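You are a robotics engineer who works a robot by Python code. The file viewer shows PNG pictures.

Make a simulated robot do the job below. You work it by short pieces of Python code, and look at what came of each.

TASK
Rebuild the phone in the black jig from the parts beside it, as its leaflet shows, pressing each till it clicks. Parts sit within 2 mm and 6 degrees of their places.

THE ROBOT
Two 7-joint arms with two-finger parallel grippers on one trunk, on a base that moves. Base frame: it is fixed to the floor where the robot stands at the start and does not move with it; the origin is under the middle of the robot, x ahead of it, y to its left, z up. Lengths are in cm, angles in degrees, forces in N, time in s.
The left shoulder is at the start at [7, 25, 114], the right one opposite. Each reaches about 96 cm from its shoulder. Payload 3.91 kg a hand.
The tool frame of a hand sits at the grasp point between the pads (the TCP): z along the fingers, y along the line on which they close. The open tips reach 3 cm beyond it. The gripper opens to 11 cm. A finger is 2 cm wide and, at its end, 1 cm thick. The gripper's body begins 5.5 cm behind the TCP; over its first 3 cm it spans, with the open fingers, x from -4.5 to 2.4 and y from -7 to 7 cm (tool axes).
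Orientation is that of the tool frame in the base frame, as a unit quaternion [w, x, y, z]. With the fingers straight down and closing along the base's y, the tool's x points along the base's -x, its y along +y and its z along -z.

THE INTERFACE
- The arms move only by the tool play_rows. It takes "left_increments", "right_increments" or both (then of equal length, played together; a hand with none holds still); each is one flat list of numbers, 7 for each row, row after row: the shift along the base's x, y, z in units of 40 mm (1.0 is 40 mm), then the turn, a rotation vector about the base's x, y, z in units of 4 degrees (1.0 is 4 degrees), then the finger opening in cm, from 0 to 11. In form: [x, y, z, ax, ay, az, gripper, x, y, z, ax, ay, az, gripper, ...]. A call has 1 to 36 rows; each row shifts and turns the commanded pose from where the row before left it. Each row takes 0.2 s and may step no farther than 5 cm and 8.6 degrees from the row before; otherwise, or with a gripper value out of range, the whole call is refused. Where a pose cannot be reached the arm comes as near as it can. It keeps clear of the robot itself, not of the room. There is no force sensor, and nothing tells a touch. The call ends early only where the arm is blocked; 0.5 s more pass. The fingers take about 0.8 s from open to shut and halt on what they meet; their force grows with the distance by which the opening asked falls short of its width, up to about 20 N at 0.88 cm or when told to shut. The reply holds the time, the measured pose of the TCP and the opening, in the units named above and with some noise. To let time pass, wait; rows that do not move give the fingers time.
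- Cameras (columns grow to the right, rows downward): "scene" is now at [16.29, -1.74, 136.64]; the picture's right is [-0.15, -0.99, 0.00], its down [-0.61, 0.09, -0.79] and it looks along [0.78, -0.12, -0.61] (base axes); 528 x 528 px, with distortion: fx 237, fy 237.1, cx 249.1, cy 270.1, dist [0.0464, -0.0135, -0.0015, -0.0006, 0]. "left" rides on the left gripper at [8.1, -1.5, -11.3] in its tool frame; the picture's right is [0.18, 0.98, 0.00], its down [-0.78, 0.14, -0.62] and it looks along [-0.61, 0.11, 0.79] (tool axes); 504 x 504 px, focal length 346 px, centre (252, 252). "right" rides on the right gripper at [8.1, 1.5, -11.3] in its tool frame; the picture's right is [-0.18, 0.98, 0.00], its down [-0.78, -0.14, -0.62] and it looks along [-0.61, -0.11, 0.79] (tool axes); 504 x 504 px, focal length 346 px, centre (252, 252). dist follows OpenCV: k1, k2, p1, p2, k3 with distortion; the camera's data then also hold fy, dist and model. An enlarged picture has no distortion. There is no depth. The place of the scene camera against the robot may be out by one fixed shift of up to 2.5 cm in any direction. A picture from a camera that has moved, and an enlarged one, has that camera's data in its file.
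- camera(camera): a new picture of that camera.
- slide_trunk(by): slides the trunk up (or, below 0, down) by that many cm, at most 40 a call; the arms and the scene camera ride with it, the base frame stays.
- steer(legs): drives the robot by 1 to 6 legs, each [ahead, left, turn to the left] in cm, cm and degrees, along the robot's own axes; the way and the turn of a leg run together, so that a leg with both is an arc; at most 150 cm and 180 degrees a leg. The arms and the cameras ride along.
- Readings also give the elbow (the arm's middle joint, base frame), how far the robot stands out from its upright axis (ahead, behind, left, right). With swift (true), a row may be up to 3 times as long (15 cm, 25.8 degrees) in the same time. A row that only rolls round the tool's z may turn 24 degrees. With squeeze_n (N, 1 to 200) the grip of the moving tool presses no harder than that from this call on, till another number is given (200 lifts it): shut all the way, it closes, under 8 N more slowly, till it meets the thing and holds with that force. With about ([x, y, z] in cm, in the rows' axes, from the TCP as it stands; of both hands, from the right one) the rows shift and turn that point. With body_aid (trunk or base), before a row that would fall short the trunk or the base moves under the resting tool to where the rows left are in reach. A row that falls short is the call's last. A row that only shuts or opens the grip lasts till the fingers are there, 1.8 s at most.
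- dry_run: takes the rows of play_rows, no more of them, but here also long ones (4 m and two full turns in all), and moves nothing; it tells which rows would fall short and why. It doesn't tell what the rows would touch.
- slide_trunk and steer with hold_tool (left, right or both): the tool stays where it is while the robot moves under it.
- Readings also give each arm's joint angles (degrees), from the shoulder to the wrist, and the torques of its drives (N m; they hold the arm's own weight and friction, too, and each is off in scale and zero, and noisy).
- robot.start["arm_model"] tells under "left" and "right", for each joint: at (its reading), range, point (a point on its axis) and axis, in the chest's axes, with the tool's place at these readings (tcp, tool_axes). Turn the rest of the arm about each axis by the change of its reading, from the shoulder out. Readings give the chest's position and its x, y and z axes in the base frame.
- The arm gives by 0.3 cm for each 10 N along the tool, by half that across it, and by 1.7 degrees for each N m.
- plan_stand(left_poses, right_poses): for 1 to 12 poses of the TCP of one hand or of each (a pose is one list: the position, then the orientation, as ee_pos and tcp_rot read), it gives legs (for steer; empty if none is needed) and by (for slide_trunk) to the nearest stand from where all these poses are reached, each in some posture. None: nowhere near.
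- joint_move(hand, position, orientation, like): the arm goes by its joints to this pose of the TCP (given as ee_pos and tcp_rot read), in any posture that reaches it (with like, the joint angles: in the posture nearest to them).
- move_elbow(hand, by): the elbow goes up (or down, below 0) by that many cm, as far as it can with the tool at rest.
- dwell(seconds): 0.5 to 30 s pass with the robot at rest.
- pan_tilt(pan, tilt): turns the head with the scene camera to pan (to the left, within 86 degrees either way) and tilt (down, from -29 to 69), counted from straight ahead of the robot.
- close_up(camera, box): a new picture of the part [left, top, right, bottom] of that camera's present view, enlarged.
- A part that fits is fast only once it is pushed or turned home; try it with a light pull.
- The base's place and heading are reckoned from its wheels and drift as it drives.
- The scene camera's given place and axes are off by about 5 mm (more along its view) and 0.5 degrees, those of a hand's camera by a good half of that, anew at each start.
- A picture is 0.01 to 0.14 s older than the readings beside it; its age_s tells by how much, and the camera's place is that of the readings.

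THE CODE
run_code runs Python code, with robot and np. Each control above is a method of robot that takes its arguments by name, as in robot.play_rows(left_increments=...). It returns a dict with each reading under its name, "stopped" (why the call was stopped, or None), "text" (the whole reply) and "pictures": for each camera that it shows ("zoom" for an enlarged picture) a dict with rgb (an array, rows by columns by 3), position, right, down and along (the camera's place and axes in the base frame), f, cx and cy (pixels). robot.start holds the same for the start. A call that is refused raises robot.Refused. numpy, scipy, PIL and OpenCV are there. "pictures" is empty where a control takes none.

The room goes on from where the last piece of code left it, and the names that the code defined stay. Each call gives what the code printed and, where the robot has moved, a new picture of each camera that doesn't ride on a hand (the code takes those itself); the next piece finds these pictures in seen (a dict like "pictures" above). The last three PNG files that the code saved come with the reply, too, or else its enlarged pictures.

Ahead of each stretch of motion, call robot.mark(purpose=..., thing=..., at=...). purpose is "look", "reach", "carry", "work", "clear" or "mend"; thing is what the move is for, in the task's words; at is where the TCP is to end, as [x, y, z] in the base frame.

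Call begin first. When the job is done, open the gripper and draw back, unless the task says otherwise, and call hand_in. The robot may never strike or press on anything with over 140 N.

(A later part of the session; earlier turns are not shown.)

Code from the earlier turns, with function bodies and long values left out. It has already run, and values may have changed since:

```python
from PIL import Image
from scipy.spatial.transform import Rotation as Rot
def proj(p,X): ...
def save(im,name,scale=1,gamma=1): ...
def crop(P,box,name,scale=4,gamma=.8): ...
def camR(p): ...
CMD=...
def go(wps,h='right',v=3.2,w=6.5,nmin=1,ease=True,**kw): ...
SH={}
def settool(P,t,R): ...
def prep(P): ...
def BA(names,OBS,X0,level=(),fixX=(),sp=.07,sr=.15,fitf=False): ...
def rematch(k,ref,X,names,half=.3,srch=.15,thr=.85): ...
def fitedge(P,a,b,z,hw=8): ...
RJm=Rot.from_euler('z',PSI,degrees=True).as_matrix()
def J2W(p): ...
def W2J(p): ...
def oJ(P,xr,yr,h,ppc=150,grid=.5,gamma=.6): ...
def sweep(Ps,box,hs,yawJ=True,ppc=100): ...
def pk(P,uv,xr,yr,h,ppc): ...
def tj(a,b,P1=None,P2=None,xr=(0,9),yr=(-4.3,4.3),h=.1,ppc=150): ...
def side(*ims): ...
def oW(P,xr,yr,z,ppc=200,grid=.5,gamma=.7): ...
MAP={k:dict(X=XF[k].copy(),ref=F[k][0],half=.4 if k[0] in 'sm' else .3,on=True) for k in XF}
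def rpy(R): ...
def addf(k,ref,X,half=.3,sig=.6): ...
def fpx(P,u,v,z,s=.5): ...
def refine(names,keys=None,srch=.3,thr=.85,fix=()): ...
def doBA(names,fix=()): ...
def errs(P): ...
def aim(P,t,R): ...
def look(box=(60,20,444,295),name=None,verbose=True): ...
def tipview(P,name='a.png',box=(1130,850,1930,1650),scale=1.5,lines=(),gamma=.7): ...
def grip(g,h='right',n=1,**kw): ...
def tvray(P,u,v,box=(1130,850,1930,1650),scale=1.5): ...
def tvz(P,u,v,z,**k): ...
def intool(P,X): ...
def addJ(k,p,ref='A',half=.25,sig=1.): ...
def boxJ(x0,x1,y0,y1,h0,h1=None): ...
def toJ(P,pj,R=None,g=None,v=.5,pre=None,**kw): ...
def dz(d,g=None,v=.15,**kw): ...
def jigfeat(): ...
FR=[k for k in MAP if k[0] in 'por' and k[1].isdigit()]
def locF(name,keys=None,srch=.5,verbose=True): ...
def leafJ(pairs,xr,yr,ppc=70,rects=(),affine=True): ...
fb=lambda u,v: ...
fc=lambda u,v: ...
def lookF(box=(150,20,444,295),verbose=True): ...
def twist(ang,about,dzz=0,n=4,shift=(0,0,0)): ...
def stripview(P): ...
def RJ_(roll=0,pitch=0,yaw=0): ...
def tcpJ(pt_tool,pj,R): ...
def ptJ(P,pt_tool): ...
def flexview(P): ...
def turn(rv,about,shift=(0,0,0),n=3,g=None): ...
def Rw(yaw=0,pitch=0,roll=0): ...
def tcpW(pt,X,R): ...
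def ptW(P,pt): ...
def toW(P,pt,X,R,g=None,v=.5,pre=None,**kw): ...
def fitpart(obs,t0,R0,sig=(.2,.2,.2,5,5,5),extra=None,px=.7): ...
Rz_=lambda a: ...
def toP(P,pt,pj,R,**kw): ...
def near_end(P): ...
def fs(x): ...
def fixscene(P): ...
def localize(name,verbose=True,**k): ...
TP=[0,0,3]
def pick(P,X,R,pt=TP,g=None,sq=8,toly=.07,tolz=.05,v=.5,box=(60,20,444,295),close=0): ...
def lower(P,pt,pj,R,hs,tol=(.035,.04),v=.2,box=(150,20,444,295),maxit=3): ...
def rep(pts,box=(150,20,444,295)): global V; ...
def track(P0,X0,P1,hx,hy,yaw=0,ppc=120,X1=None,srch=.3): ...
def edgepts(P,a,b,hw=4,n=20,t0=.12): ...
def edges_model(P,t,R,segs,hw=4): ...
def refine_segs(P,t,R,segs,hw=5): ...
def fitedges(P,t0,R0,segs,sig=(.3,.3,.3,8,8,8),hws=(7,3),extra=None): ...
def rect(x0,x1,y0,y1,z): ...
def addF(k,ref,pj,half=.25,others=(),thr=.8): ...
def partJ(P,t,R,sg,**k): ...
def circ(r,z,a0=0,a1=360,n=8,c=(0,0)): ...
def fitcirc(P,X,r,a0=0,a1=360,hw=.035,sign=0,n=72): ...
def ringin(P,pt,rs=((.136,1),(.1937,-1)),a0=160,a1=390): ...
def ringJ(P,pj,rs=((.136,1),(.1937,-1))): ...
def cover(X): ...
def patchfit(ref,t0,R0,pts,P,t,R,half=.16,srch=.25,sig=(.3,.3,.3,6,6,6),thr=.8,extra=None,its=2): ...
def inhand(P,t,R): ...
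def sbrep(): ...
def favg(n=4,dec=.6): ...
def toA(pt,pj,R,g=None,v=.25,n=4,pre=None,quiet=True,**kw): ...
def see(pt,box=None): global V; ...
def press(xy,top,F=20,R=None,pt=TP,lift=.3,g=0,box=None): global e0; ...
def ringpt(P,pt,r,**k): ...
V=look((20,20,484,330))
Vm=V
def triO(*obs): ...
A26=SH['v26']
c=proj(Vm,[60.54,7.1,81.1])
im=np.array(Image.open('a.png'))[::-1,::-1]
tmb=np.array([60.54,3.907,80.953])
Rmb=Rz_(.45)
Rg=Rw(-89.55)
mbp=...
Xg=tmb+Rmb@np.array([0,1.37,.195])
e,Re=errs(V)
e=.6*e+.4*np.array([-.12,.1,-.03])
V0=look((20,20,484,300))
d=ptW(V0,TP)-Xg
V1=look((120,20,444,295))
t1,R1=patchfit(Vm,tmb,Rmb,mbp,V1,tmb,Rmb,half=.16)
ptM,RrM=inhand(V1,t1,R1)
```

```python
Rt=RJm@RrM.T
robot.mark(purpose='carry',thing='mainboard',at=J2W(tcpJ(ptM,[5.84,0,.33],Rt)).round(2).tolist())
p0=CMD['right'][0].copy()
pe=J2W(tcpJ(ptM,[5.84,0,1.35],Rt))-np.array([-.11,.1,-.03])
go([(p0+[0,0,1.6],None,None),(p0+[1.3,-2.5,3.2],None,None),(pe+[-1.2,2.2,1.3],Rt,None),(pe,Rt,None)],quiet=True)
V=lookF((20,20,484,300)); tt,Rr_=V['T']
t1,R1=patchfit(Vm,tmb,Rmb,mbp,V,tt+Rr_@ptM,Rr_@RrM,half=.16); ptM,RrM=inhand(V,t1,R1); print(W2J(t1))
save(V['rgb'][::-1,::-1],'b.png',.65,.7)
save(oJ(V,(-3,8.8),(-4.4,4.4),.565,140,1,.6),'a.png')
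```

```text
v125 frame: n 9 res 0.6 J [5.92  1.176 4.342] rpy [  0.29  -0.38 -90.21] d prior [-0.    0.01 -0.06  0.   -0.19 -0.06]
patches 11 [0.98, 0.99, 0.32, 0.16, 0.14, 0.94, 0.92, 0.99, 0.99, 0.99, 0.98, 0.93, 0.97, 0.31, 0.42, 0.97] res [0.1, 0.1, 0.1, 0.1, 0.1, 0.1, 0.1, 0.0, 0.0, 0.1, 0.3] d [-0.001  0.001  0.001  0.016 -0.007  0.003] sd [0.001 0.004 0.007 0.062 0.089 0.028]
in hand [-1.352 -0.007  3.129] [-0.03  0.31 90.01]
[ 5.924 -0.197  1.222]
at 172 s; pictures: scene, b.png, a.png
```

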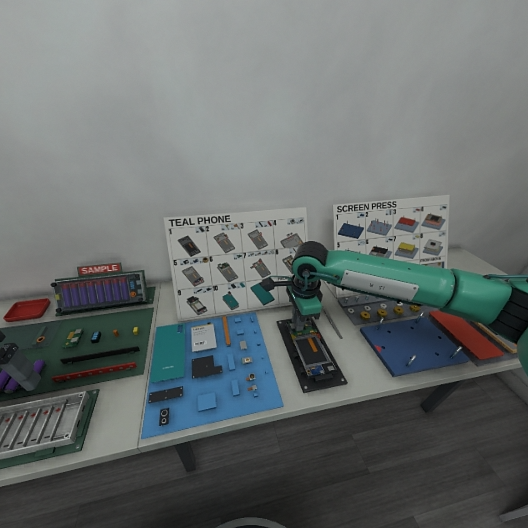

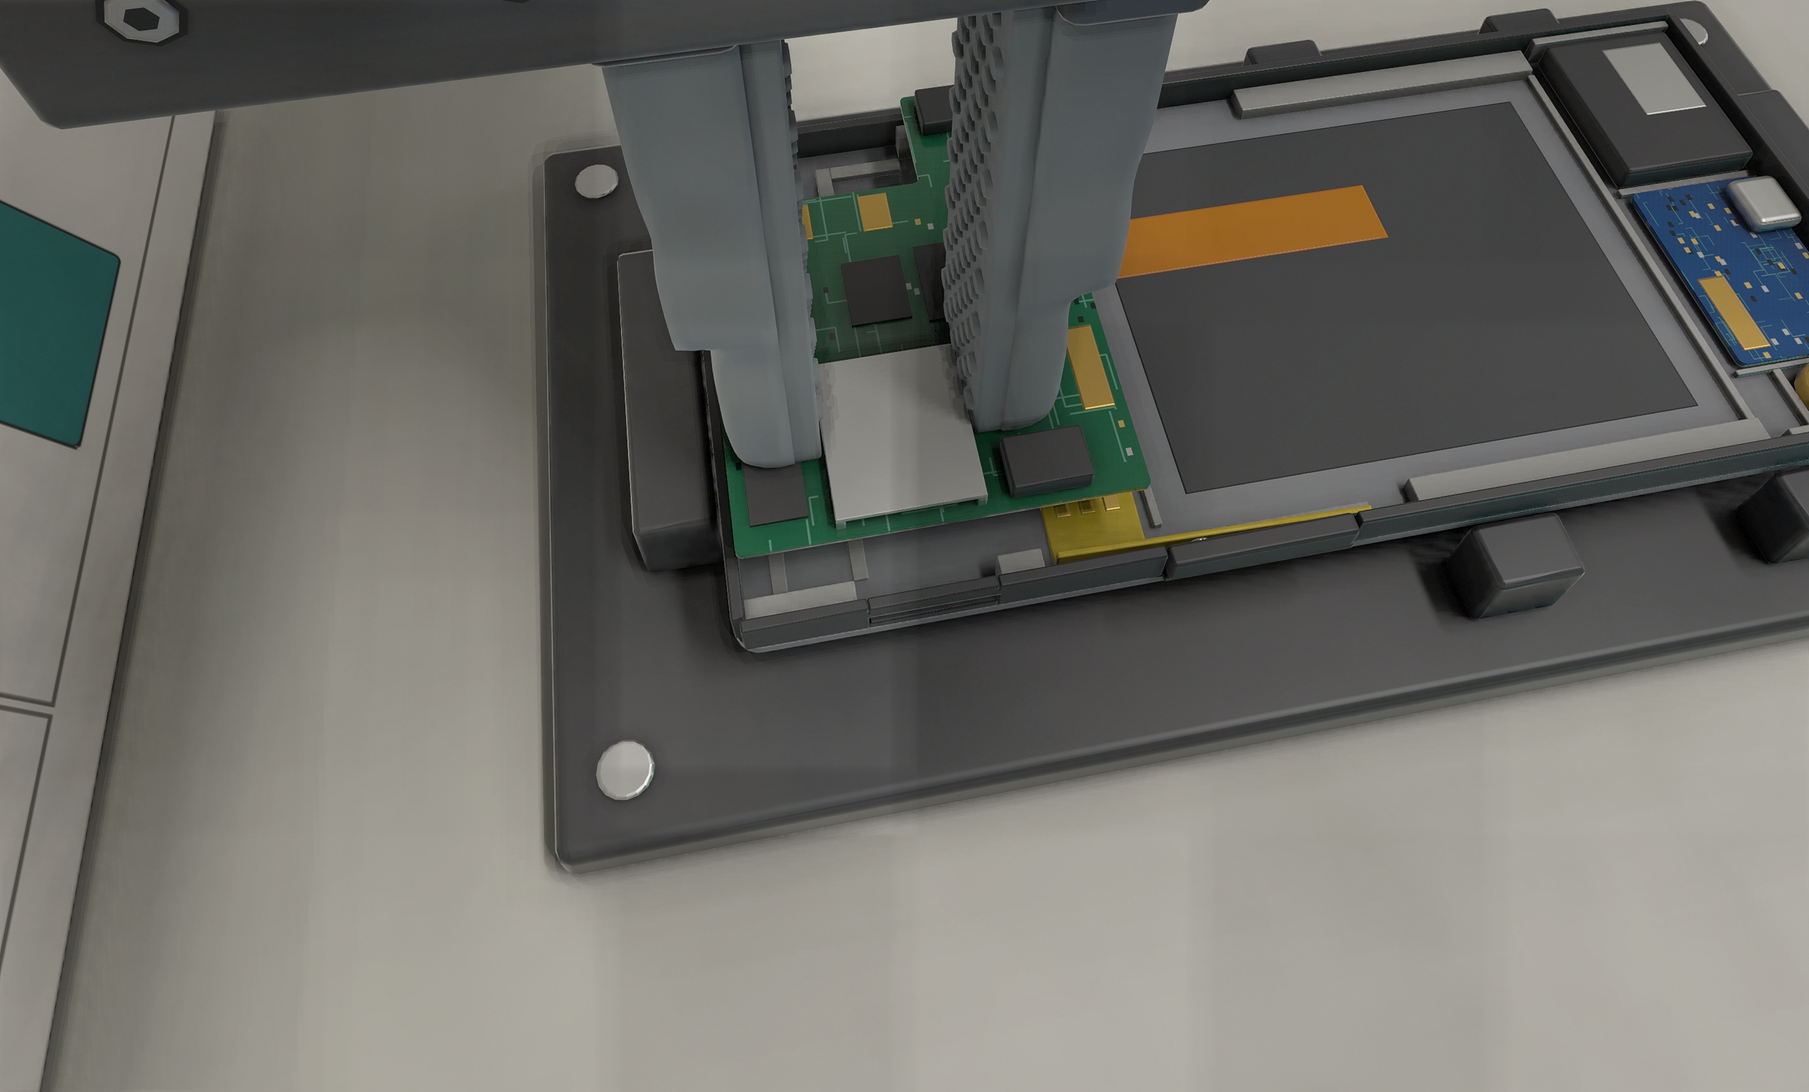

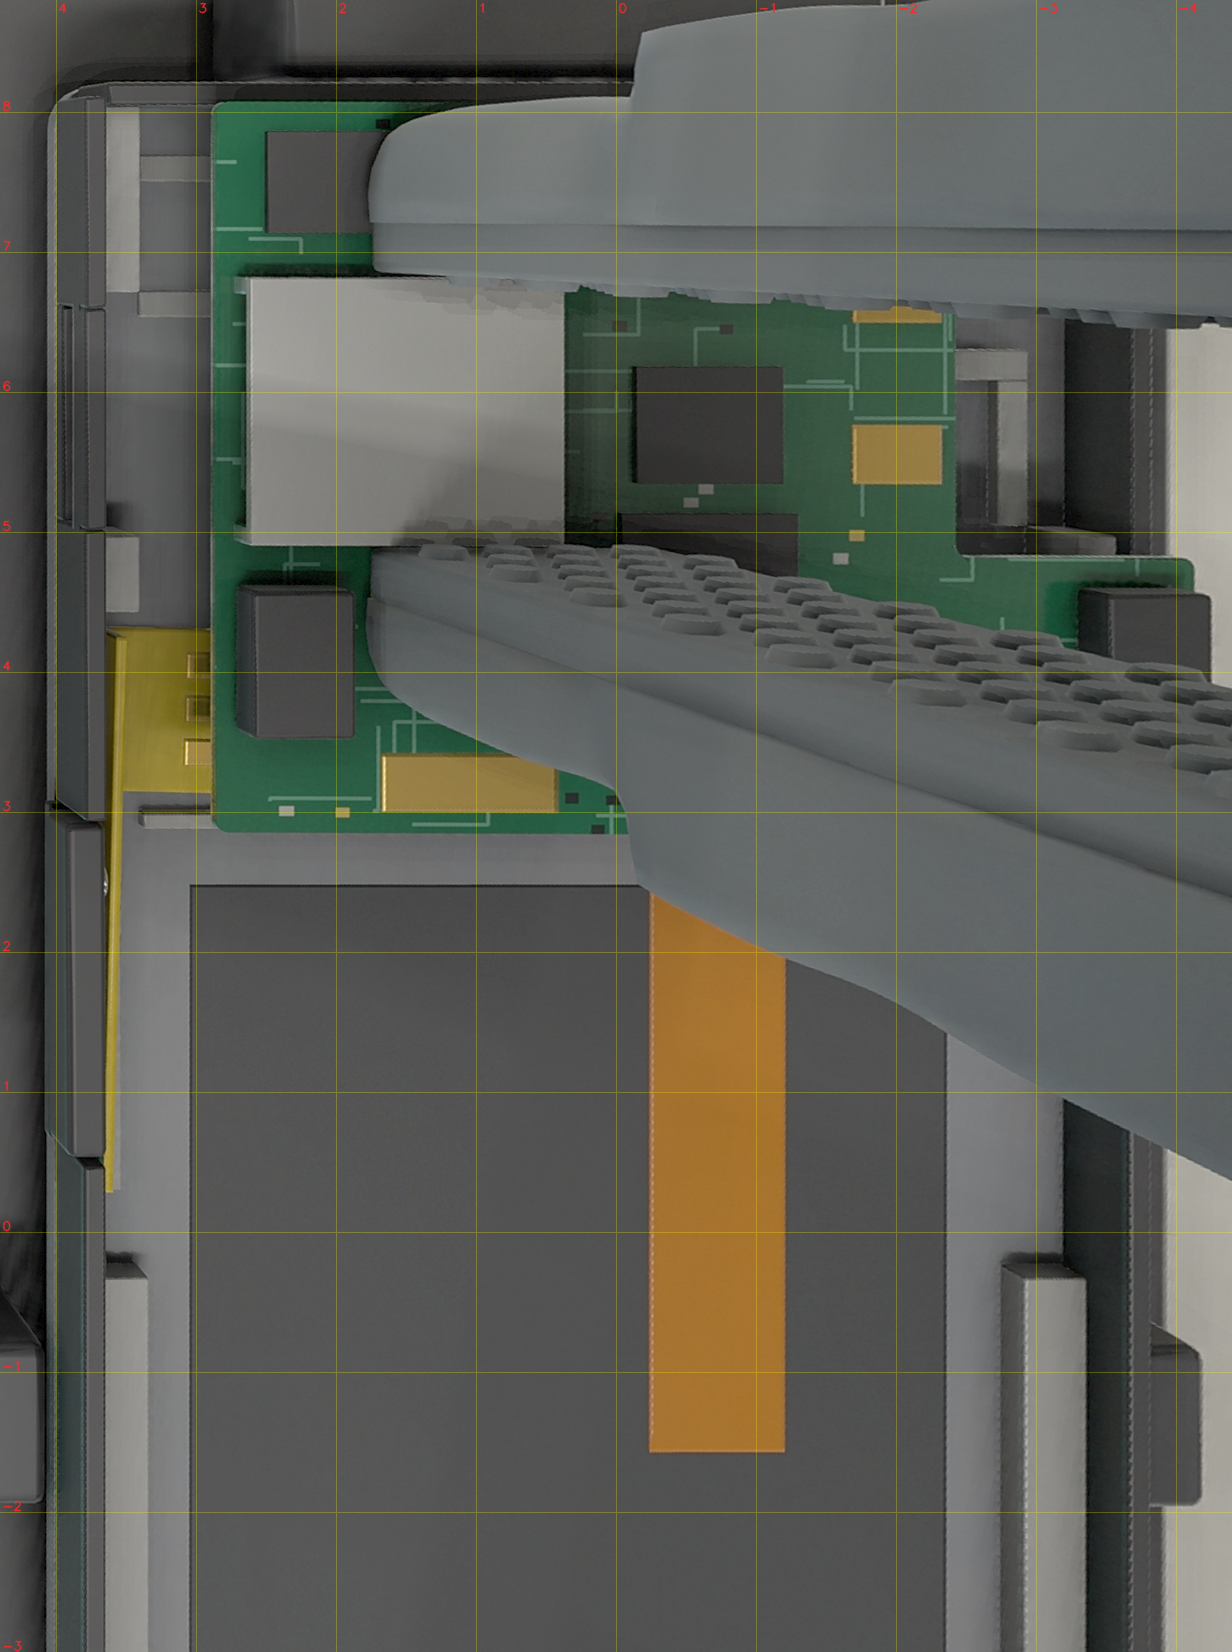

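```python
for k,pj,hf in[('y1',(6.78,3.5,.465),.15),('y2',(4.5,3.5,.465),.15),('y3',(8.08,3.7,.55),.15),('y4',(2.95,3.72,.54),.15),('y5',(.53,3.72,.54),.15),('y6',(-.5,-3.3,.22),.2),('y7',(-.5,3.3,.22),.2),('y8',(5.0,3.72,.56),.14)]:
    addf(k,V['name'],J2W(pj),hf,.8); FR.append(k)
BY=(20,20,400,295)
e,Re=errs(V); e=.7*e+.3*np.array([-.11,.1,-.03])
go([(J2W(tcpJ(ptM,[5.84,0,.66],Rt))-e,Re.T@Rt,None)],v=.35,quiet=True); q=see(ptM,BY)
print(Rot.from_matrix(RJm.T@V['T'][1]@RrM).as_euler('xyz',degrees=True).round(2))
tipview(V,'a.png',box=(900,650,2130,1750),scale=1.)
```

```text
t 172.9 [5.83  0.04  0.691] [  0.35   0.43 -89.83] e [-0.057 -0.001 -0.087]
[ 0.39 -0.04  0.18]
at 173 s; pictures: scene, a.png
```

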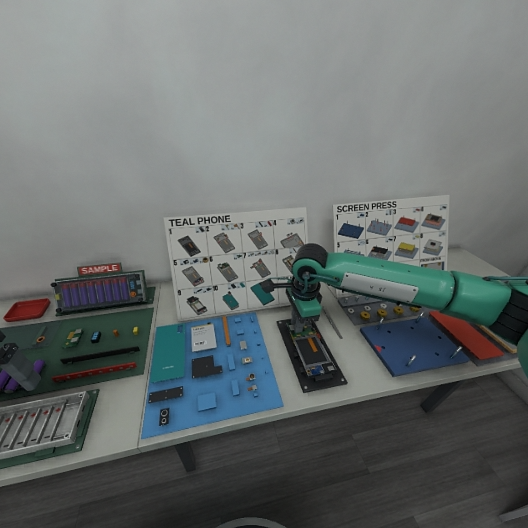

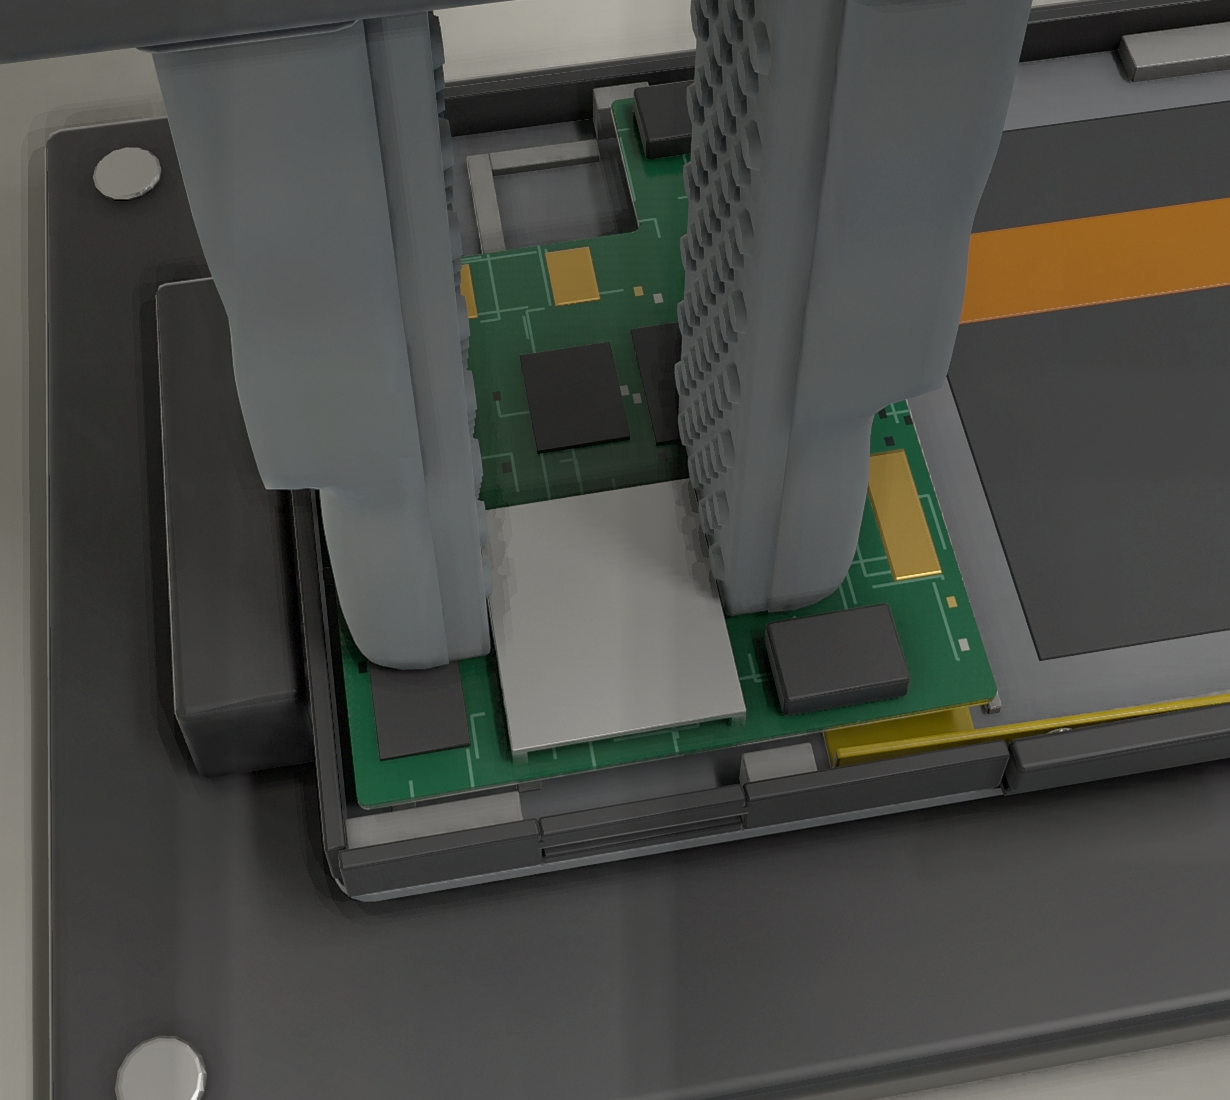

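```python
p0=CMD['right'][0].copy()
go([(p0+RJm@np.array([.005,-.035,-.04]),None,None),(p0+RJm@np.array([.005,-.035,-.36]),None,None)],v=.2,quiet=True); q=see(ptM,BY)
tt,Rr_=V['T']; t1,R1=patchfit(Vm,tmb,Rmb,mbp,V,tt+Rr_@ptM,Rr_@RrM,half=.16); inhand(V,t1,R1); print(W2J(t1),Rot.from_matrix(RJm.T@R1).as_euler('xyz',degrees=True).round(2))
tipview(V,'a.png',box=(900,650,2130,1750),scale=1.)
```

```text
t 173.8 [5.875 0.051 0.532] [  0.46   0.54 -89.88] e [-0.025  0.041  0.116]
patches 11 [0.98, 0.99, 0.31, 0.22, 0.13, 0.94, 0.93, 0.99, 0.99, 0.98, 0.98, 0.96, 0.96, 0.3, 0.44, 0.97] res [0.0, 0.1, 0.1, 0.1, 0.1, 0.1, 0.1, 0.1, 0.1, 0.2, 0.3] d [-0.     0.    -0.007  0.279 -0.106 -0.025] sd [0.001 0.004 0.007 0.064 0.09  0.027]
in hand [-1.352 -0.007  3.137] [ 0.24  0.19 89.99]
[5.875 0.051 0.525] [ 0.78 -0.27  0.11]
at 174 s; pictures: scene, a.png
```

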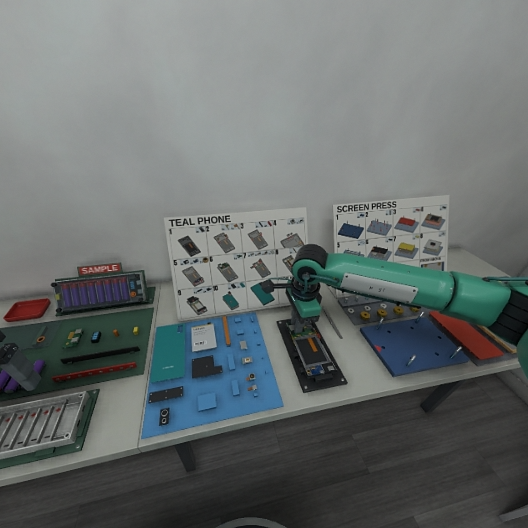

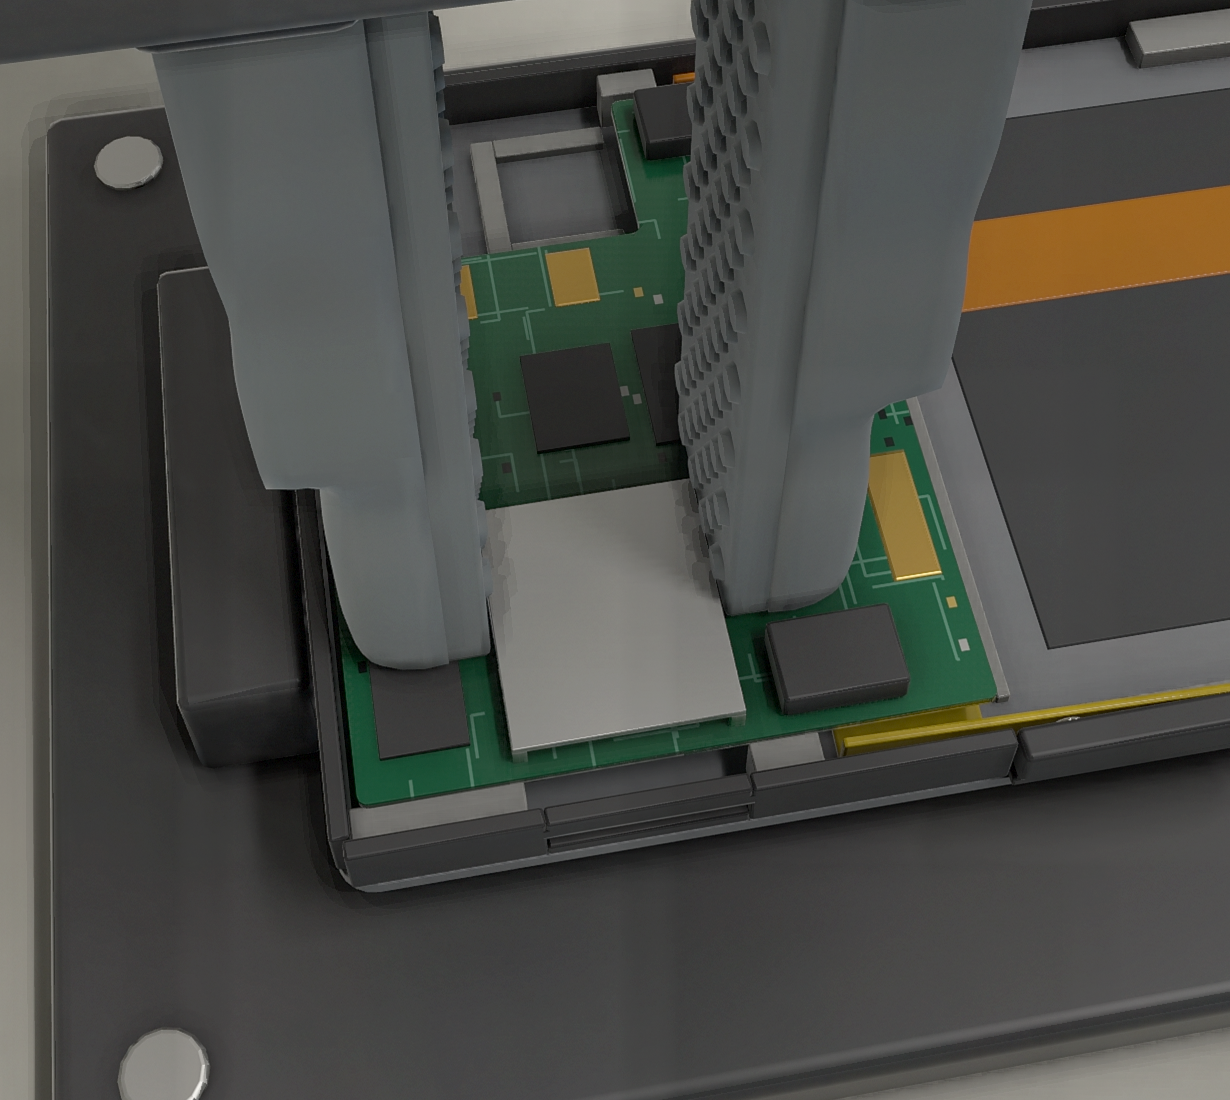

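```python
p0=CMD['right'][0].copy()
go([(p0+RJm@np.array([0,0,.17]),None,None),(p0+RJm@np.array([-.04,-.055,.19]),None,None)],v=.2,quiet=True); q=see(ptM,BY)
if abs(q[1])<.035:
    p0=CMD['right'][0].copy()
    go([(p0+RJm@np.array([0,-.5*q[1],.34-q[2]]),None,None)],v=.25,quiet=True); q=see(ptM,BY)
tt,Rr_=V['T']; t1,R1=patchfit(Vm,tmb,Rmb,mbp,V,tt+Rr_@ptM,Rr_@RrM,half=.16); inhand(V,t1,R1); print(W2J(t1),Rot.from_matrix(RJm.T@R1).as_euler('xyz',degrees=True).round(2))
tipview(V,'a.png',box=(900,650,2130,1750),scale=1.)
```

```text
t 174.5 [5.862 0.036 0.539] [  0.38   0.44 -89.88] e [ 0.005  0.088 -0.069]
patches 11 [0.99, 0.99, 0.32, 0.21, 0.14, 0.93, 0.93, 0.99, 0.99, 0.97, 0.98, 0.95, 0.96, 0.31, 0.45, 0.97] res [0.0, 0.1, 0.1, 0.1, 0.1, 0.1, 0.1, 0.1, 0.1, 0.2, 0.3] d [-0.    -0.    -0.007  0.286 -0.108 -0.026] sd [0.001 0.004 0.007 0.063 0.09  0.027]
in hand [-1.353 -0.007  3.137] [ 0.25  0.19 89.99]
[5.862 0.036 0.532] [ 0.68 -0.19  0.11]
at 175 s; pictures: scene, a.png
```

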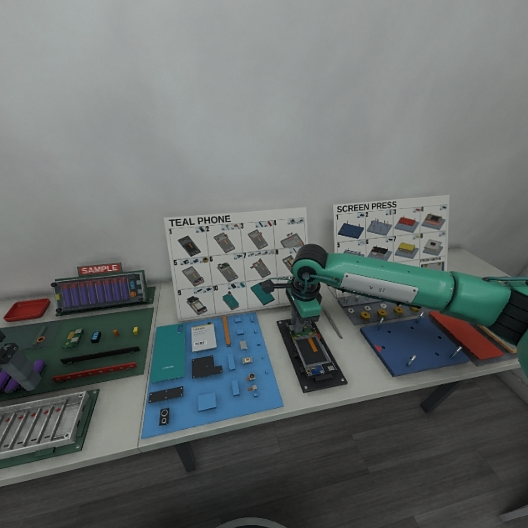

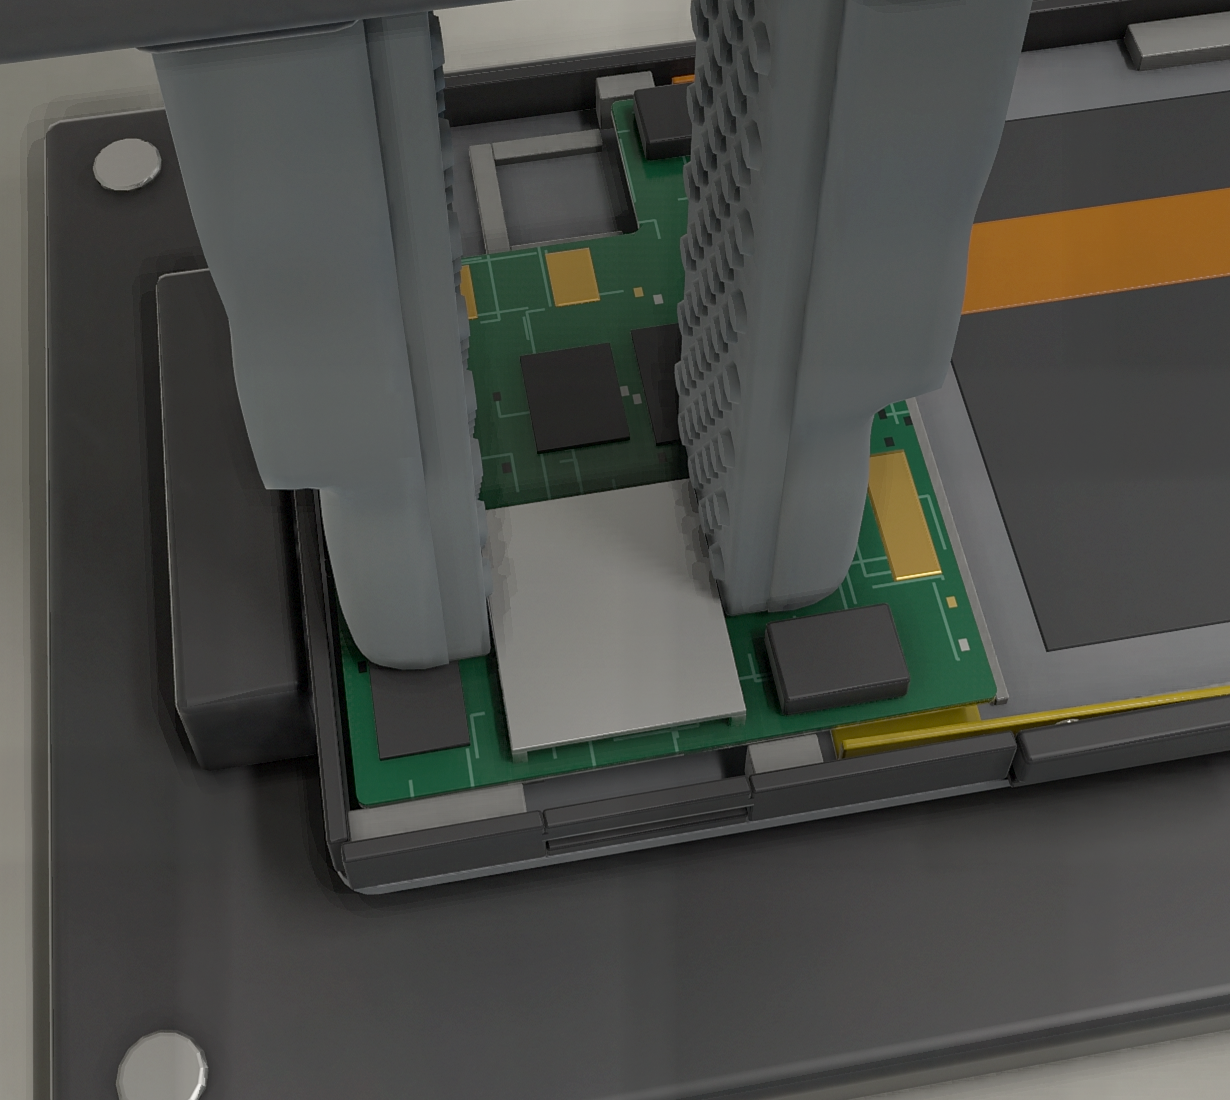

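```python
p0=CMD['right'][0].copy()
go([(p0+RJm@np.array([0,-.005,.07]),None,None)],v=.2,quiet=True); q=see(ptM,BY)
if abs(q[1])<.03:
    p0=CMD['right'][0].copy()
    go([(p0+RJm@np.array([0,-.5*q[1],.34-q[2]]),None,None)],v=.3,quiet=True); q=see(ptM,BY)
tt,Rr_=V['T']; t1,R1=patchfit(Vm,tmb,Rmb,mbp,V,tt+Rr_@ptM,Rr_@RrM,half=.16); inhand(V,t1,R1); print(W2J(t1),Rot.from_matrix(RJm.T@R1).as_euler('xyz',degrees=True).round(2))
tipview(V,'a.png',box=(900,650,2130,1750),scale=1.)
```

```text
t 174.8 [ 5.84  -0.002  0.535] [  0.31   0.34 -89.89] e [-0.012  0.059 -0.145]
t 175.5 [ 5.819 -0.032  0.368] [  0.33   0.35 -89.87] e [-0.032  0.027 -0.117]
patches 11 [0.98, 0.99, 0.31, 0.22, 0.15, 0.93, 0.92, 0.99, 0.99, 0.97, 0.98, 0.95, 0.92, 0.31, 0.44, 0.97] res [0.0, 0.1, 0.2, 0.2, 0.0, 0.1, 0.1, 0.1, 0.2, 0.4, 0.3] d [-0.001 -0.    -0.008  0.309 -0.135 -0.029] sd [0.001 0.004 0.007 0.067 0.094 0.027]
in hand [-1.353 -0.008  3.137] [ 0.27  0.16 89.99]
[ 5.819 -0.032  0.361] [ 0.62 -0.16  0.11]
at 175 s; pictures: scene, a.png
```

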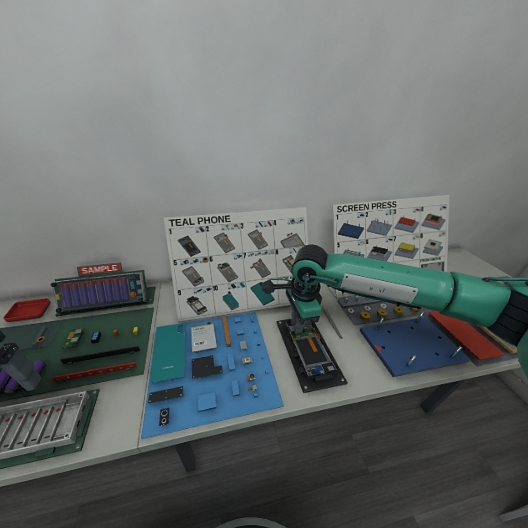

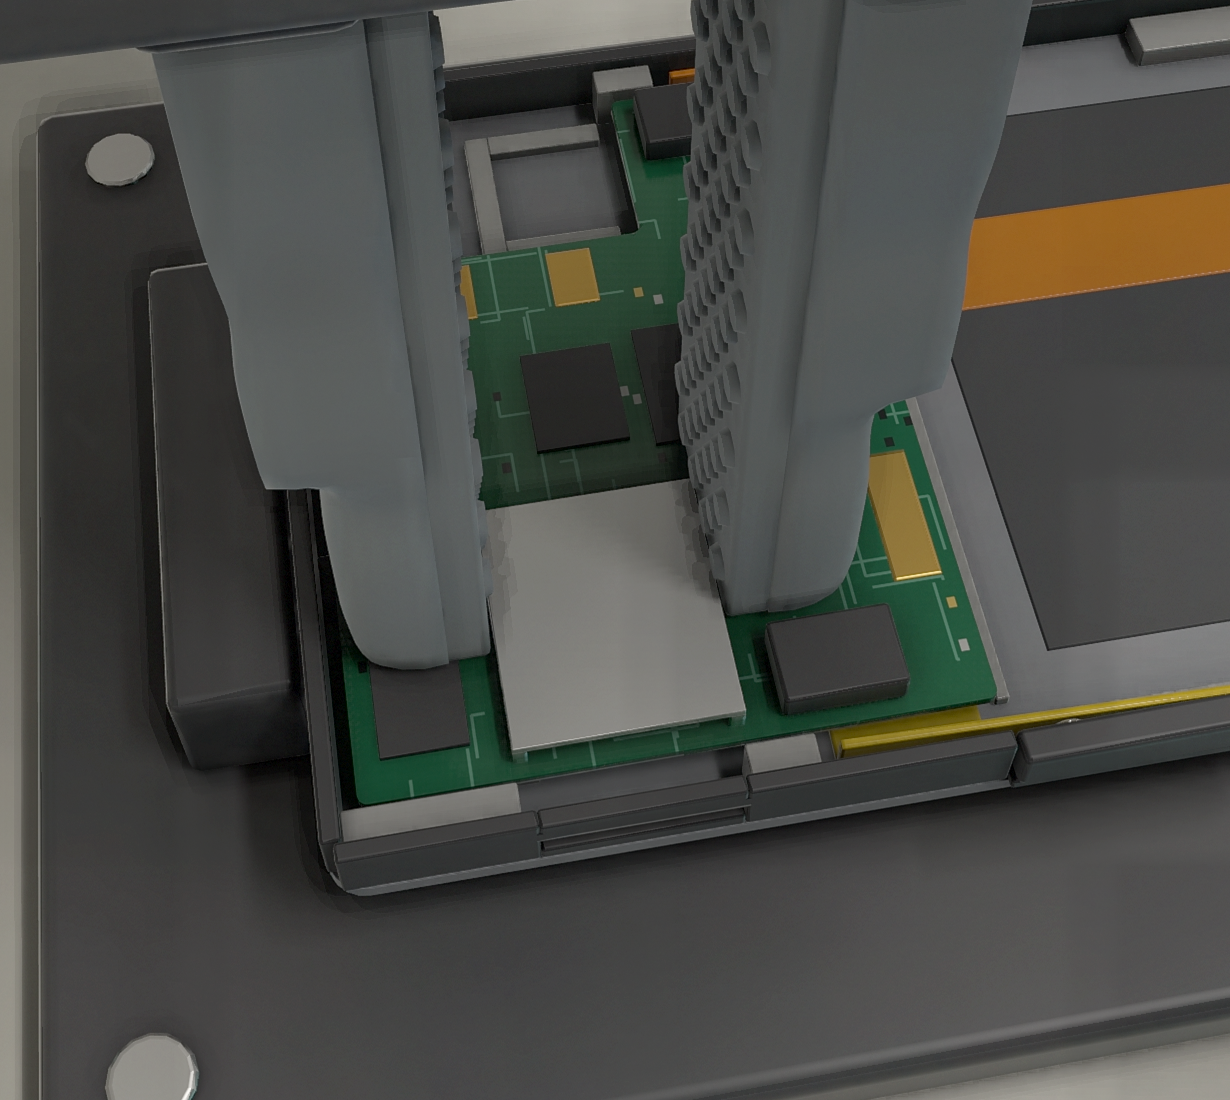

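```python
grip(2.2,squeeze_n=20,quiet=True); see(TP,BY)
def mbJ(h=.28):
    t1,R1=patchfit(Vm,tmb,Rmb,mbp,V,J2W([5.83,0,h]),RJm,half=.16); print('board',W2J(t1),Rot.from_matrix(RJm.T@R1).as_euler('xyz',degrees=True).round(2)); return t1,R1
mbJ()
tipview(V,'a.png',box=(900,650,2130,1750),scale=1.)
```

```text
t 176.3 [5.756 1.348 0.543] [  0.22   0.29 -89.76] e [-0.095  0.055 -0.08 ]
patches 12 [0.99, 1.0, 0.99, 0.28, 0.96, 0.95, 0.98, 0.99, 0.99, 0.93, 0.98, 0.96, 0.36, 0.29, 0.15, 0.97] res [0.0, 0.1, 0.1, 0.4, 0.0, 0.0, 0.0, 0.1, 0.2, 0.1, 0.1, 0.3] d [-0.016 -0.006 -0.006  0.058 -0.201  0.142] sd [0.001 0.004 0.007 0.07  0.093 0.029]
board [ 5.813 -0.005  0.274] [ 0.05 -0.2   0.14]
at 176 s; pictures: scene, a.png
```

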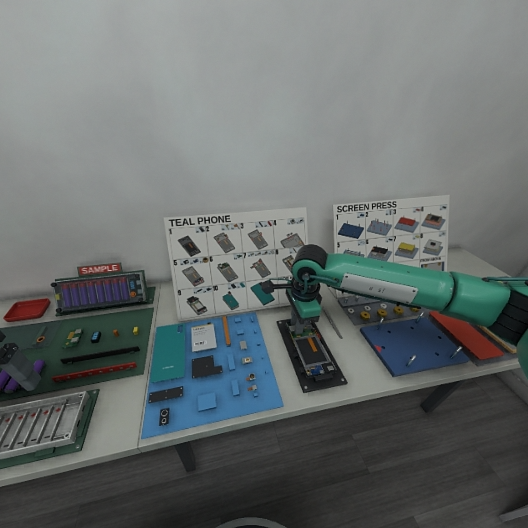

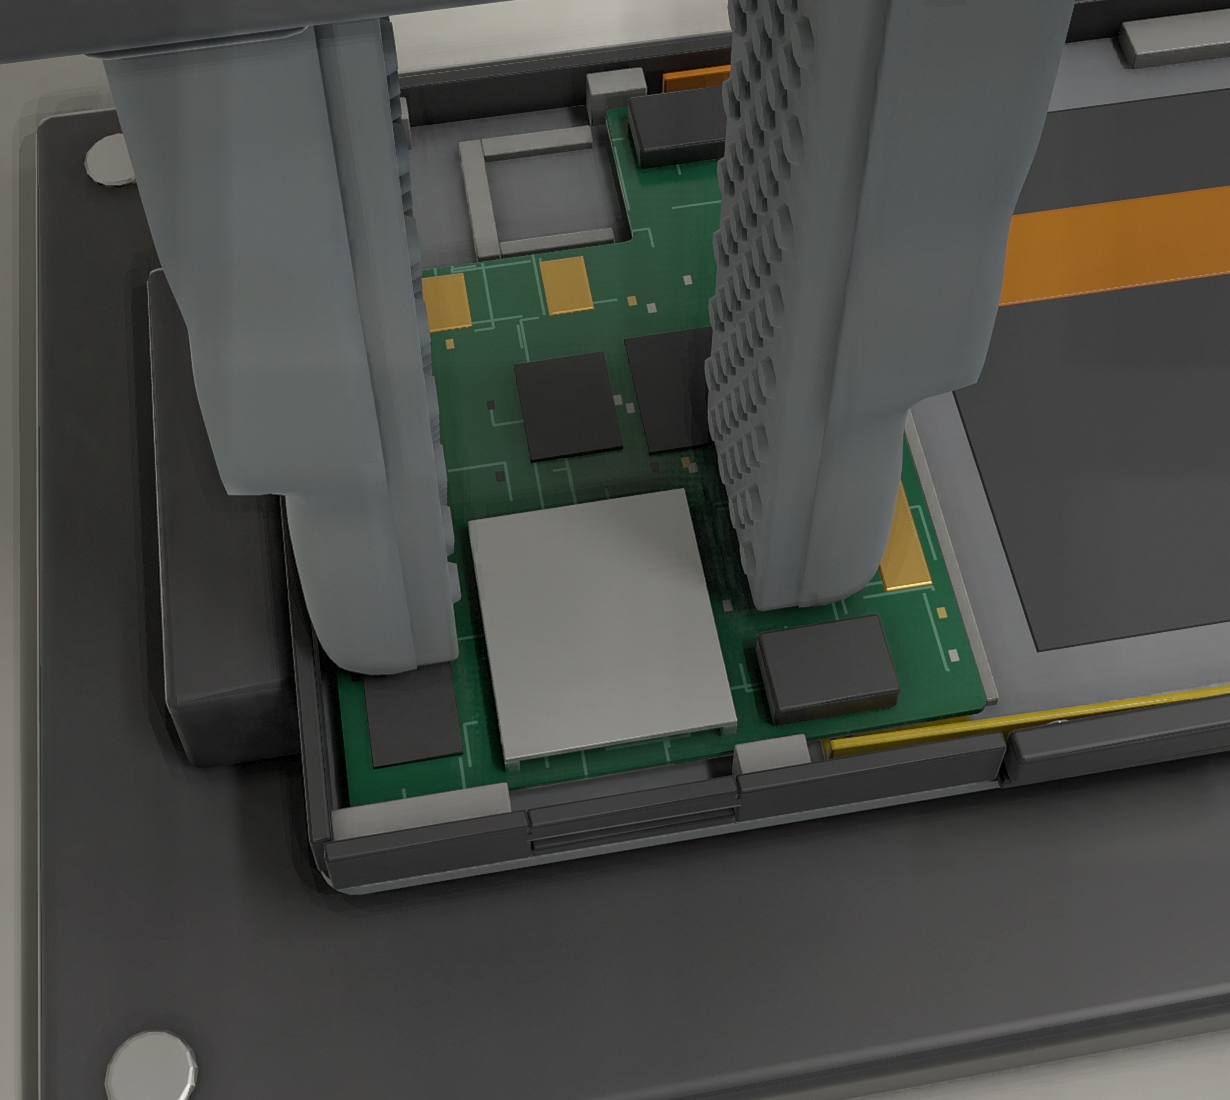

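```python
R90=RJ_(yaw=-90)
robot.mark(purpose='work',thing='mainboard',at=J2W([5.15,-.05,3.3]).round(2).tolist())
press([5.15,-.08],.275,25,R=R90,lift=.5,box=BY); mbJ(.2)
tipview(V,'a.png',box=(900,550,2130,1650),scale=1.)
```

```text
179.7 F 20.7 [ 5.08  -0.113  0.26 ] [  0.29   0.28 -89.79] [14.33, 2.3, 5.33, 1.6, -0.1, -0.37, -0.01]
patches 8 [0.0, -0.01, 0.06, 0.08, 0.97, 0.6, 0.82, 0.99, 0.99, 0.9, 0.36, 0.24, 0.36, 0.97, 0.98, 0.97] res [0.0, 0.1, 0.0, 0.1, 0.3, 0.1, 0.1, 0.9] d [-0.02  -0.011 -0.059  0.576 -0.371  0.125] sd [0.002 0.004 0.007 0.146 0.177 0.053]
board [ 5.81  -0.01   0.141] [ 0.56 -0.4   0.12]
at 180 s; pictures: scene, a.png
```

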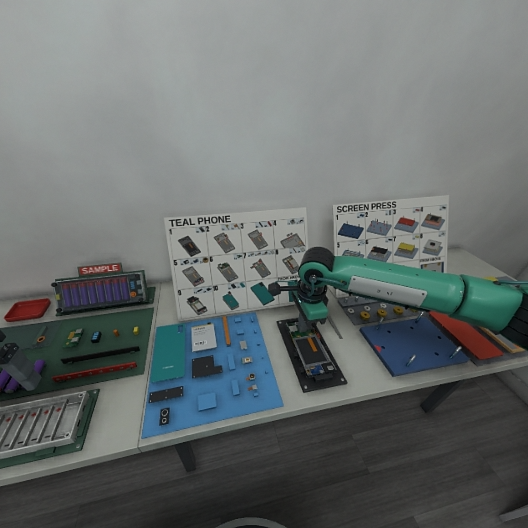

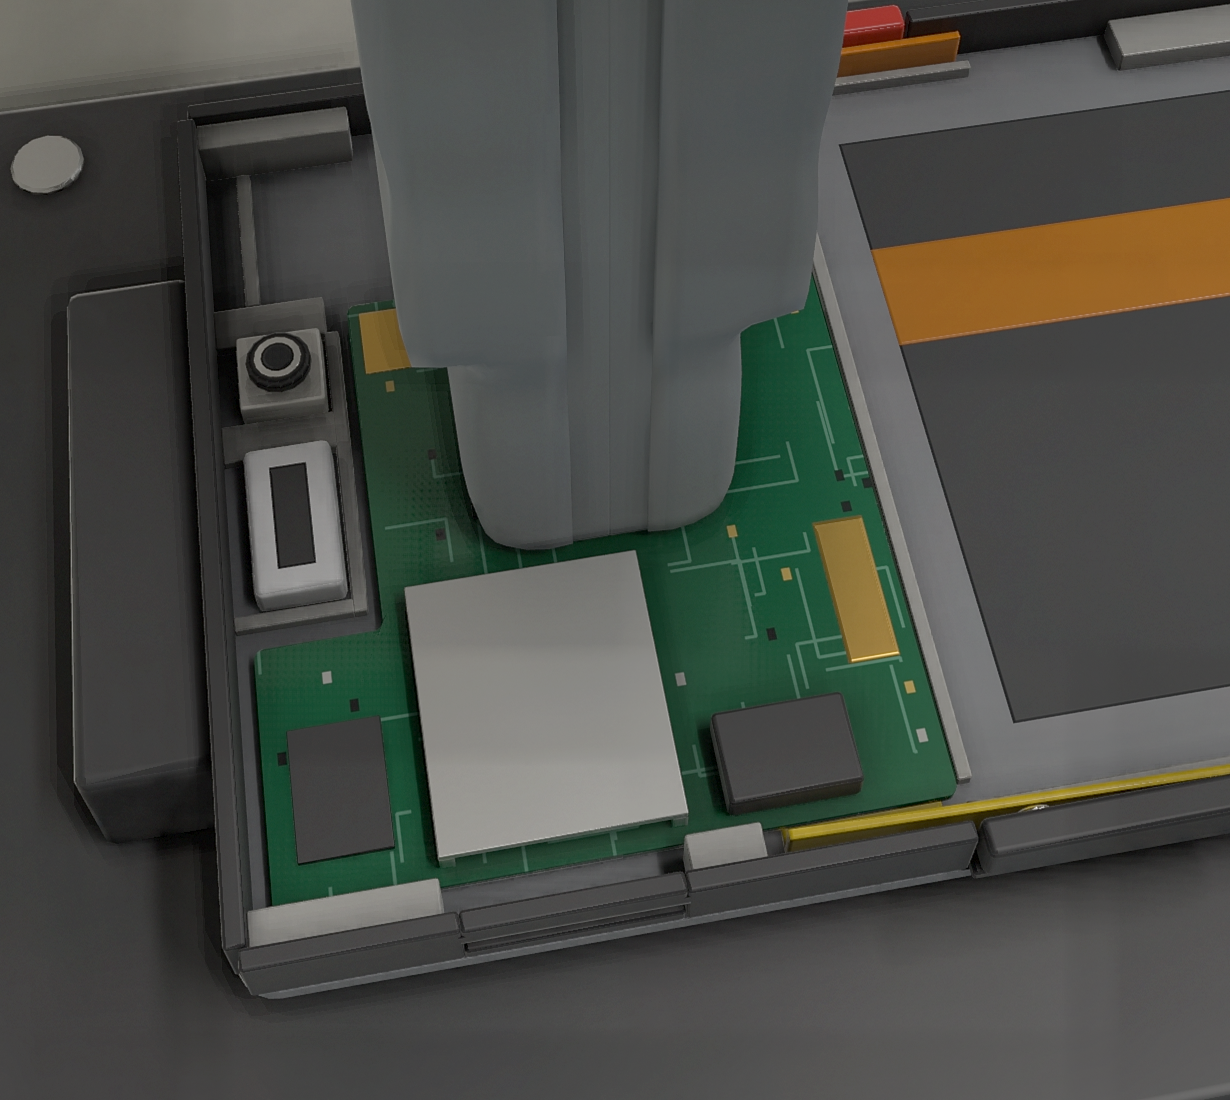

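```python
ringJ(V,[7.52,-1.11,.45]); Vp=V
robot.mark(purpose='clear',thing='mainboard',at=(CMD['right'][0]+[0,1.5,3]).round(2).tolist())
p0=CMD['right'][0].copy()
go([(p0+[0,0,1.6],None,.4),(p0+[0,1.6,3.0],None,2.6)],v=1.5,quiet=True); see(TP,(20,20,444,295)); mbJ(.16)
Vtop=V
tipview(V,'a.png',box=(700,750,2130,1850),scale=1.2)
print(cover(np.array([67.7,-5.8,81.]))[:14])
```

```text
ring [ 7.518 -1.109  0.45 ] [ 7.524 -1.156  0.377] 0.0006
ring [ 7.517 -1.108  0.45 ] [ 7.519 -1.122  0.427] 0.0011
t 180.8 [5.228 1.494 2.704] [  0.12  -0.02 -89.81] e [-0.061  0.028 -0.036]
patches 13 [0.99, 1.0, 1.0, 1.0, 0.17, 0.92, 0.92, 0.99, 0.99, 0.76, 0.98, 0.94, 0.4, 0.97, 0.98, 0.97] res [0.1, 0.1, 0.1, 0.1, 0.3, 0.2, 0.1, 0.1, 0.2, 0.1, 0.1, 0.0, 0.6] d [-0.025 -0.025 -0.025 -0.075 -0.114  0.091] sd [0.001 0.007 0.012 0.101 0.125 0.043]
board [ 5.803 -0.024  0.135] [-0.08 -0.11  0.09]
[('v70', 15.8), ('v71', 15.8), ('v69', 17.0), ('v81', 17.5), ('v82', 17.6), ('v2', 18.1), ('v1', 18.2), ('v80', 18.6), ('C', 19.2), ('v114', 19.2), ('v115', 19.2), ('v113', 20.1), ('B', 21.8), ('v27', 22.7)]
at 181 s; pictures: scene, a.png
```

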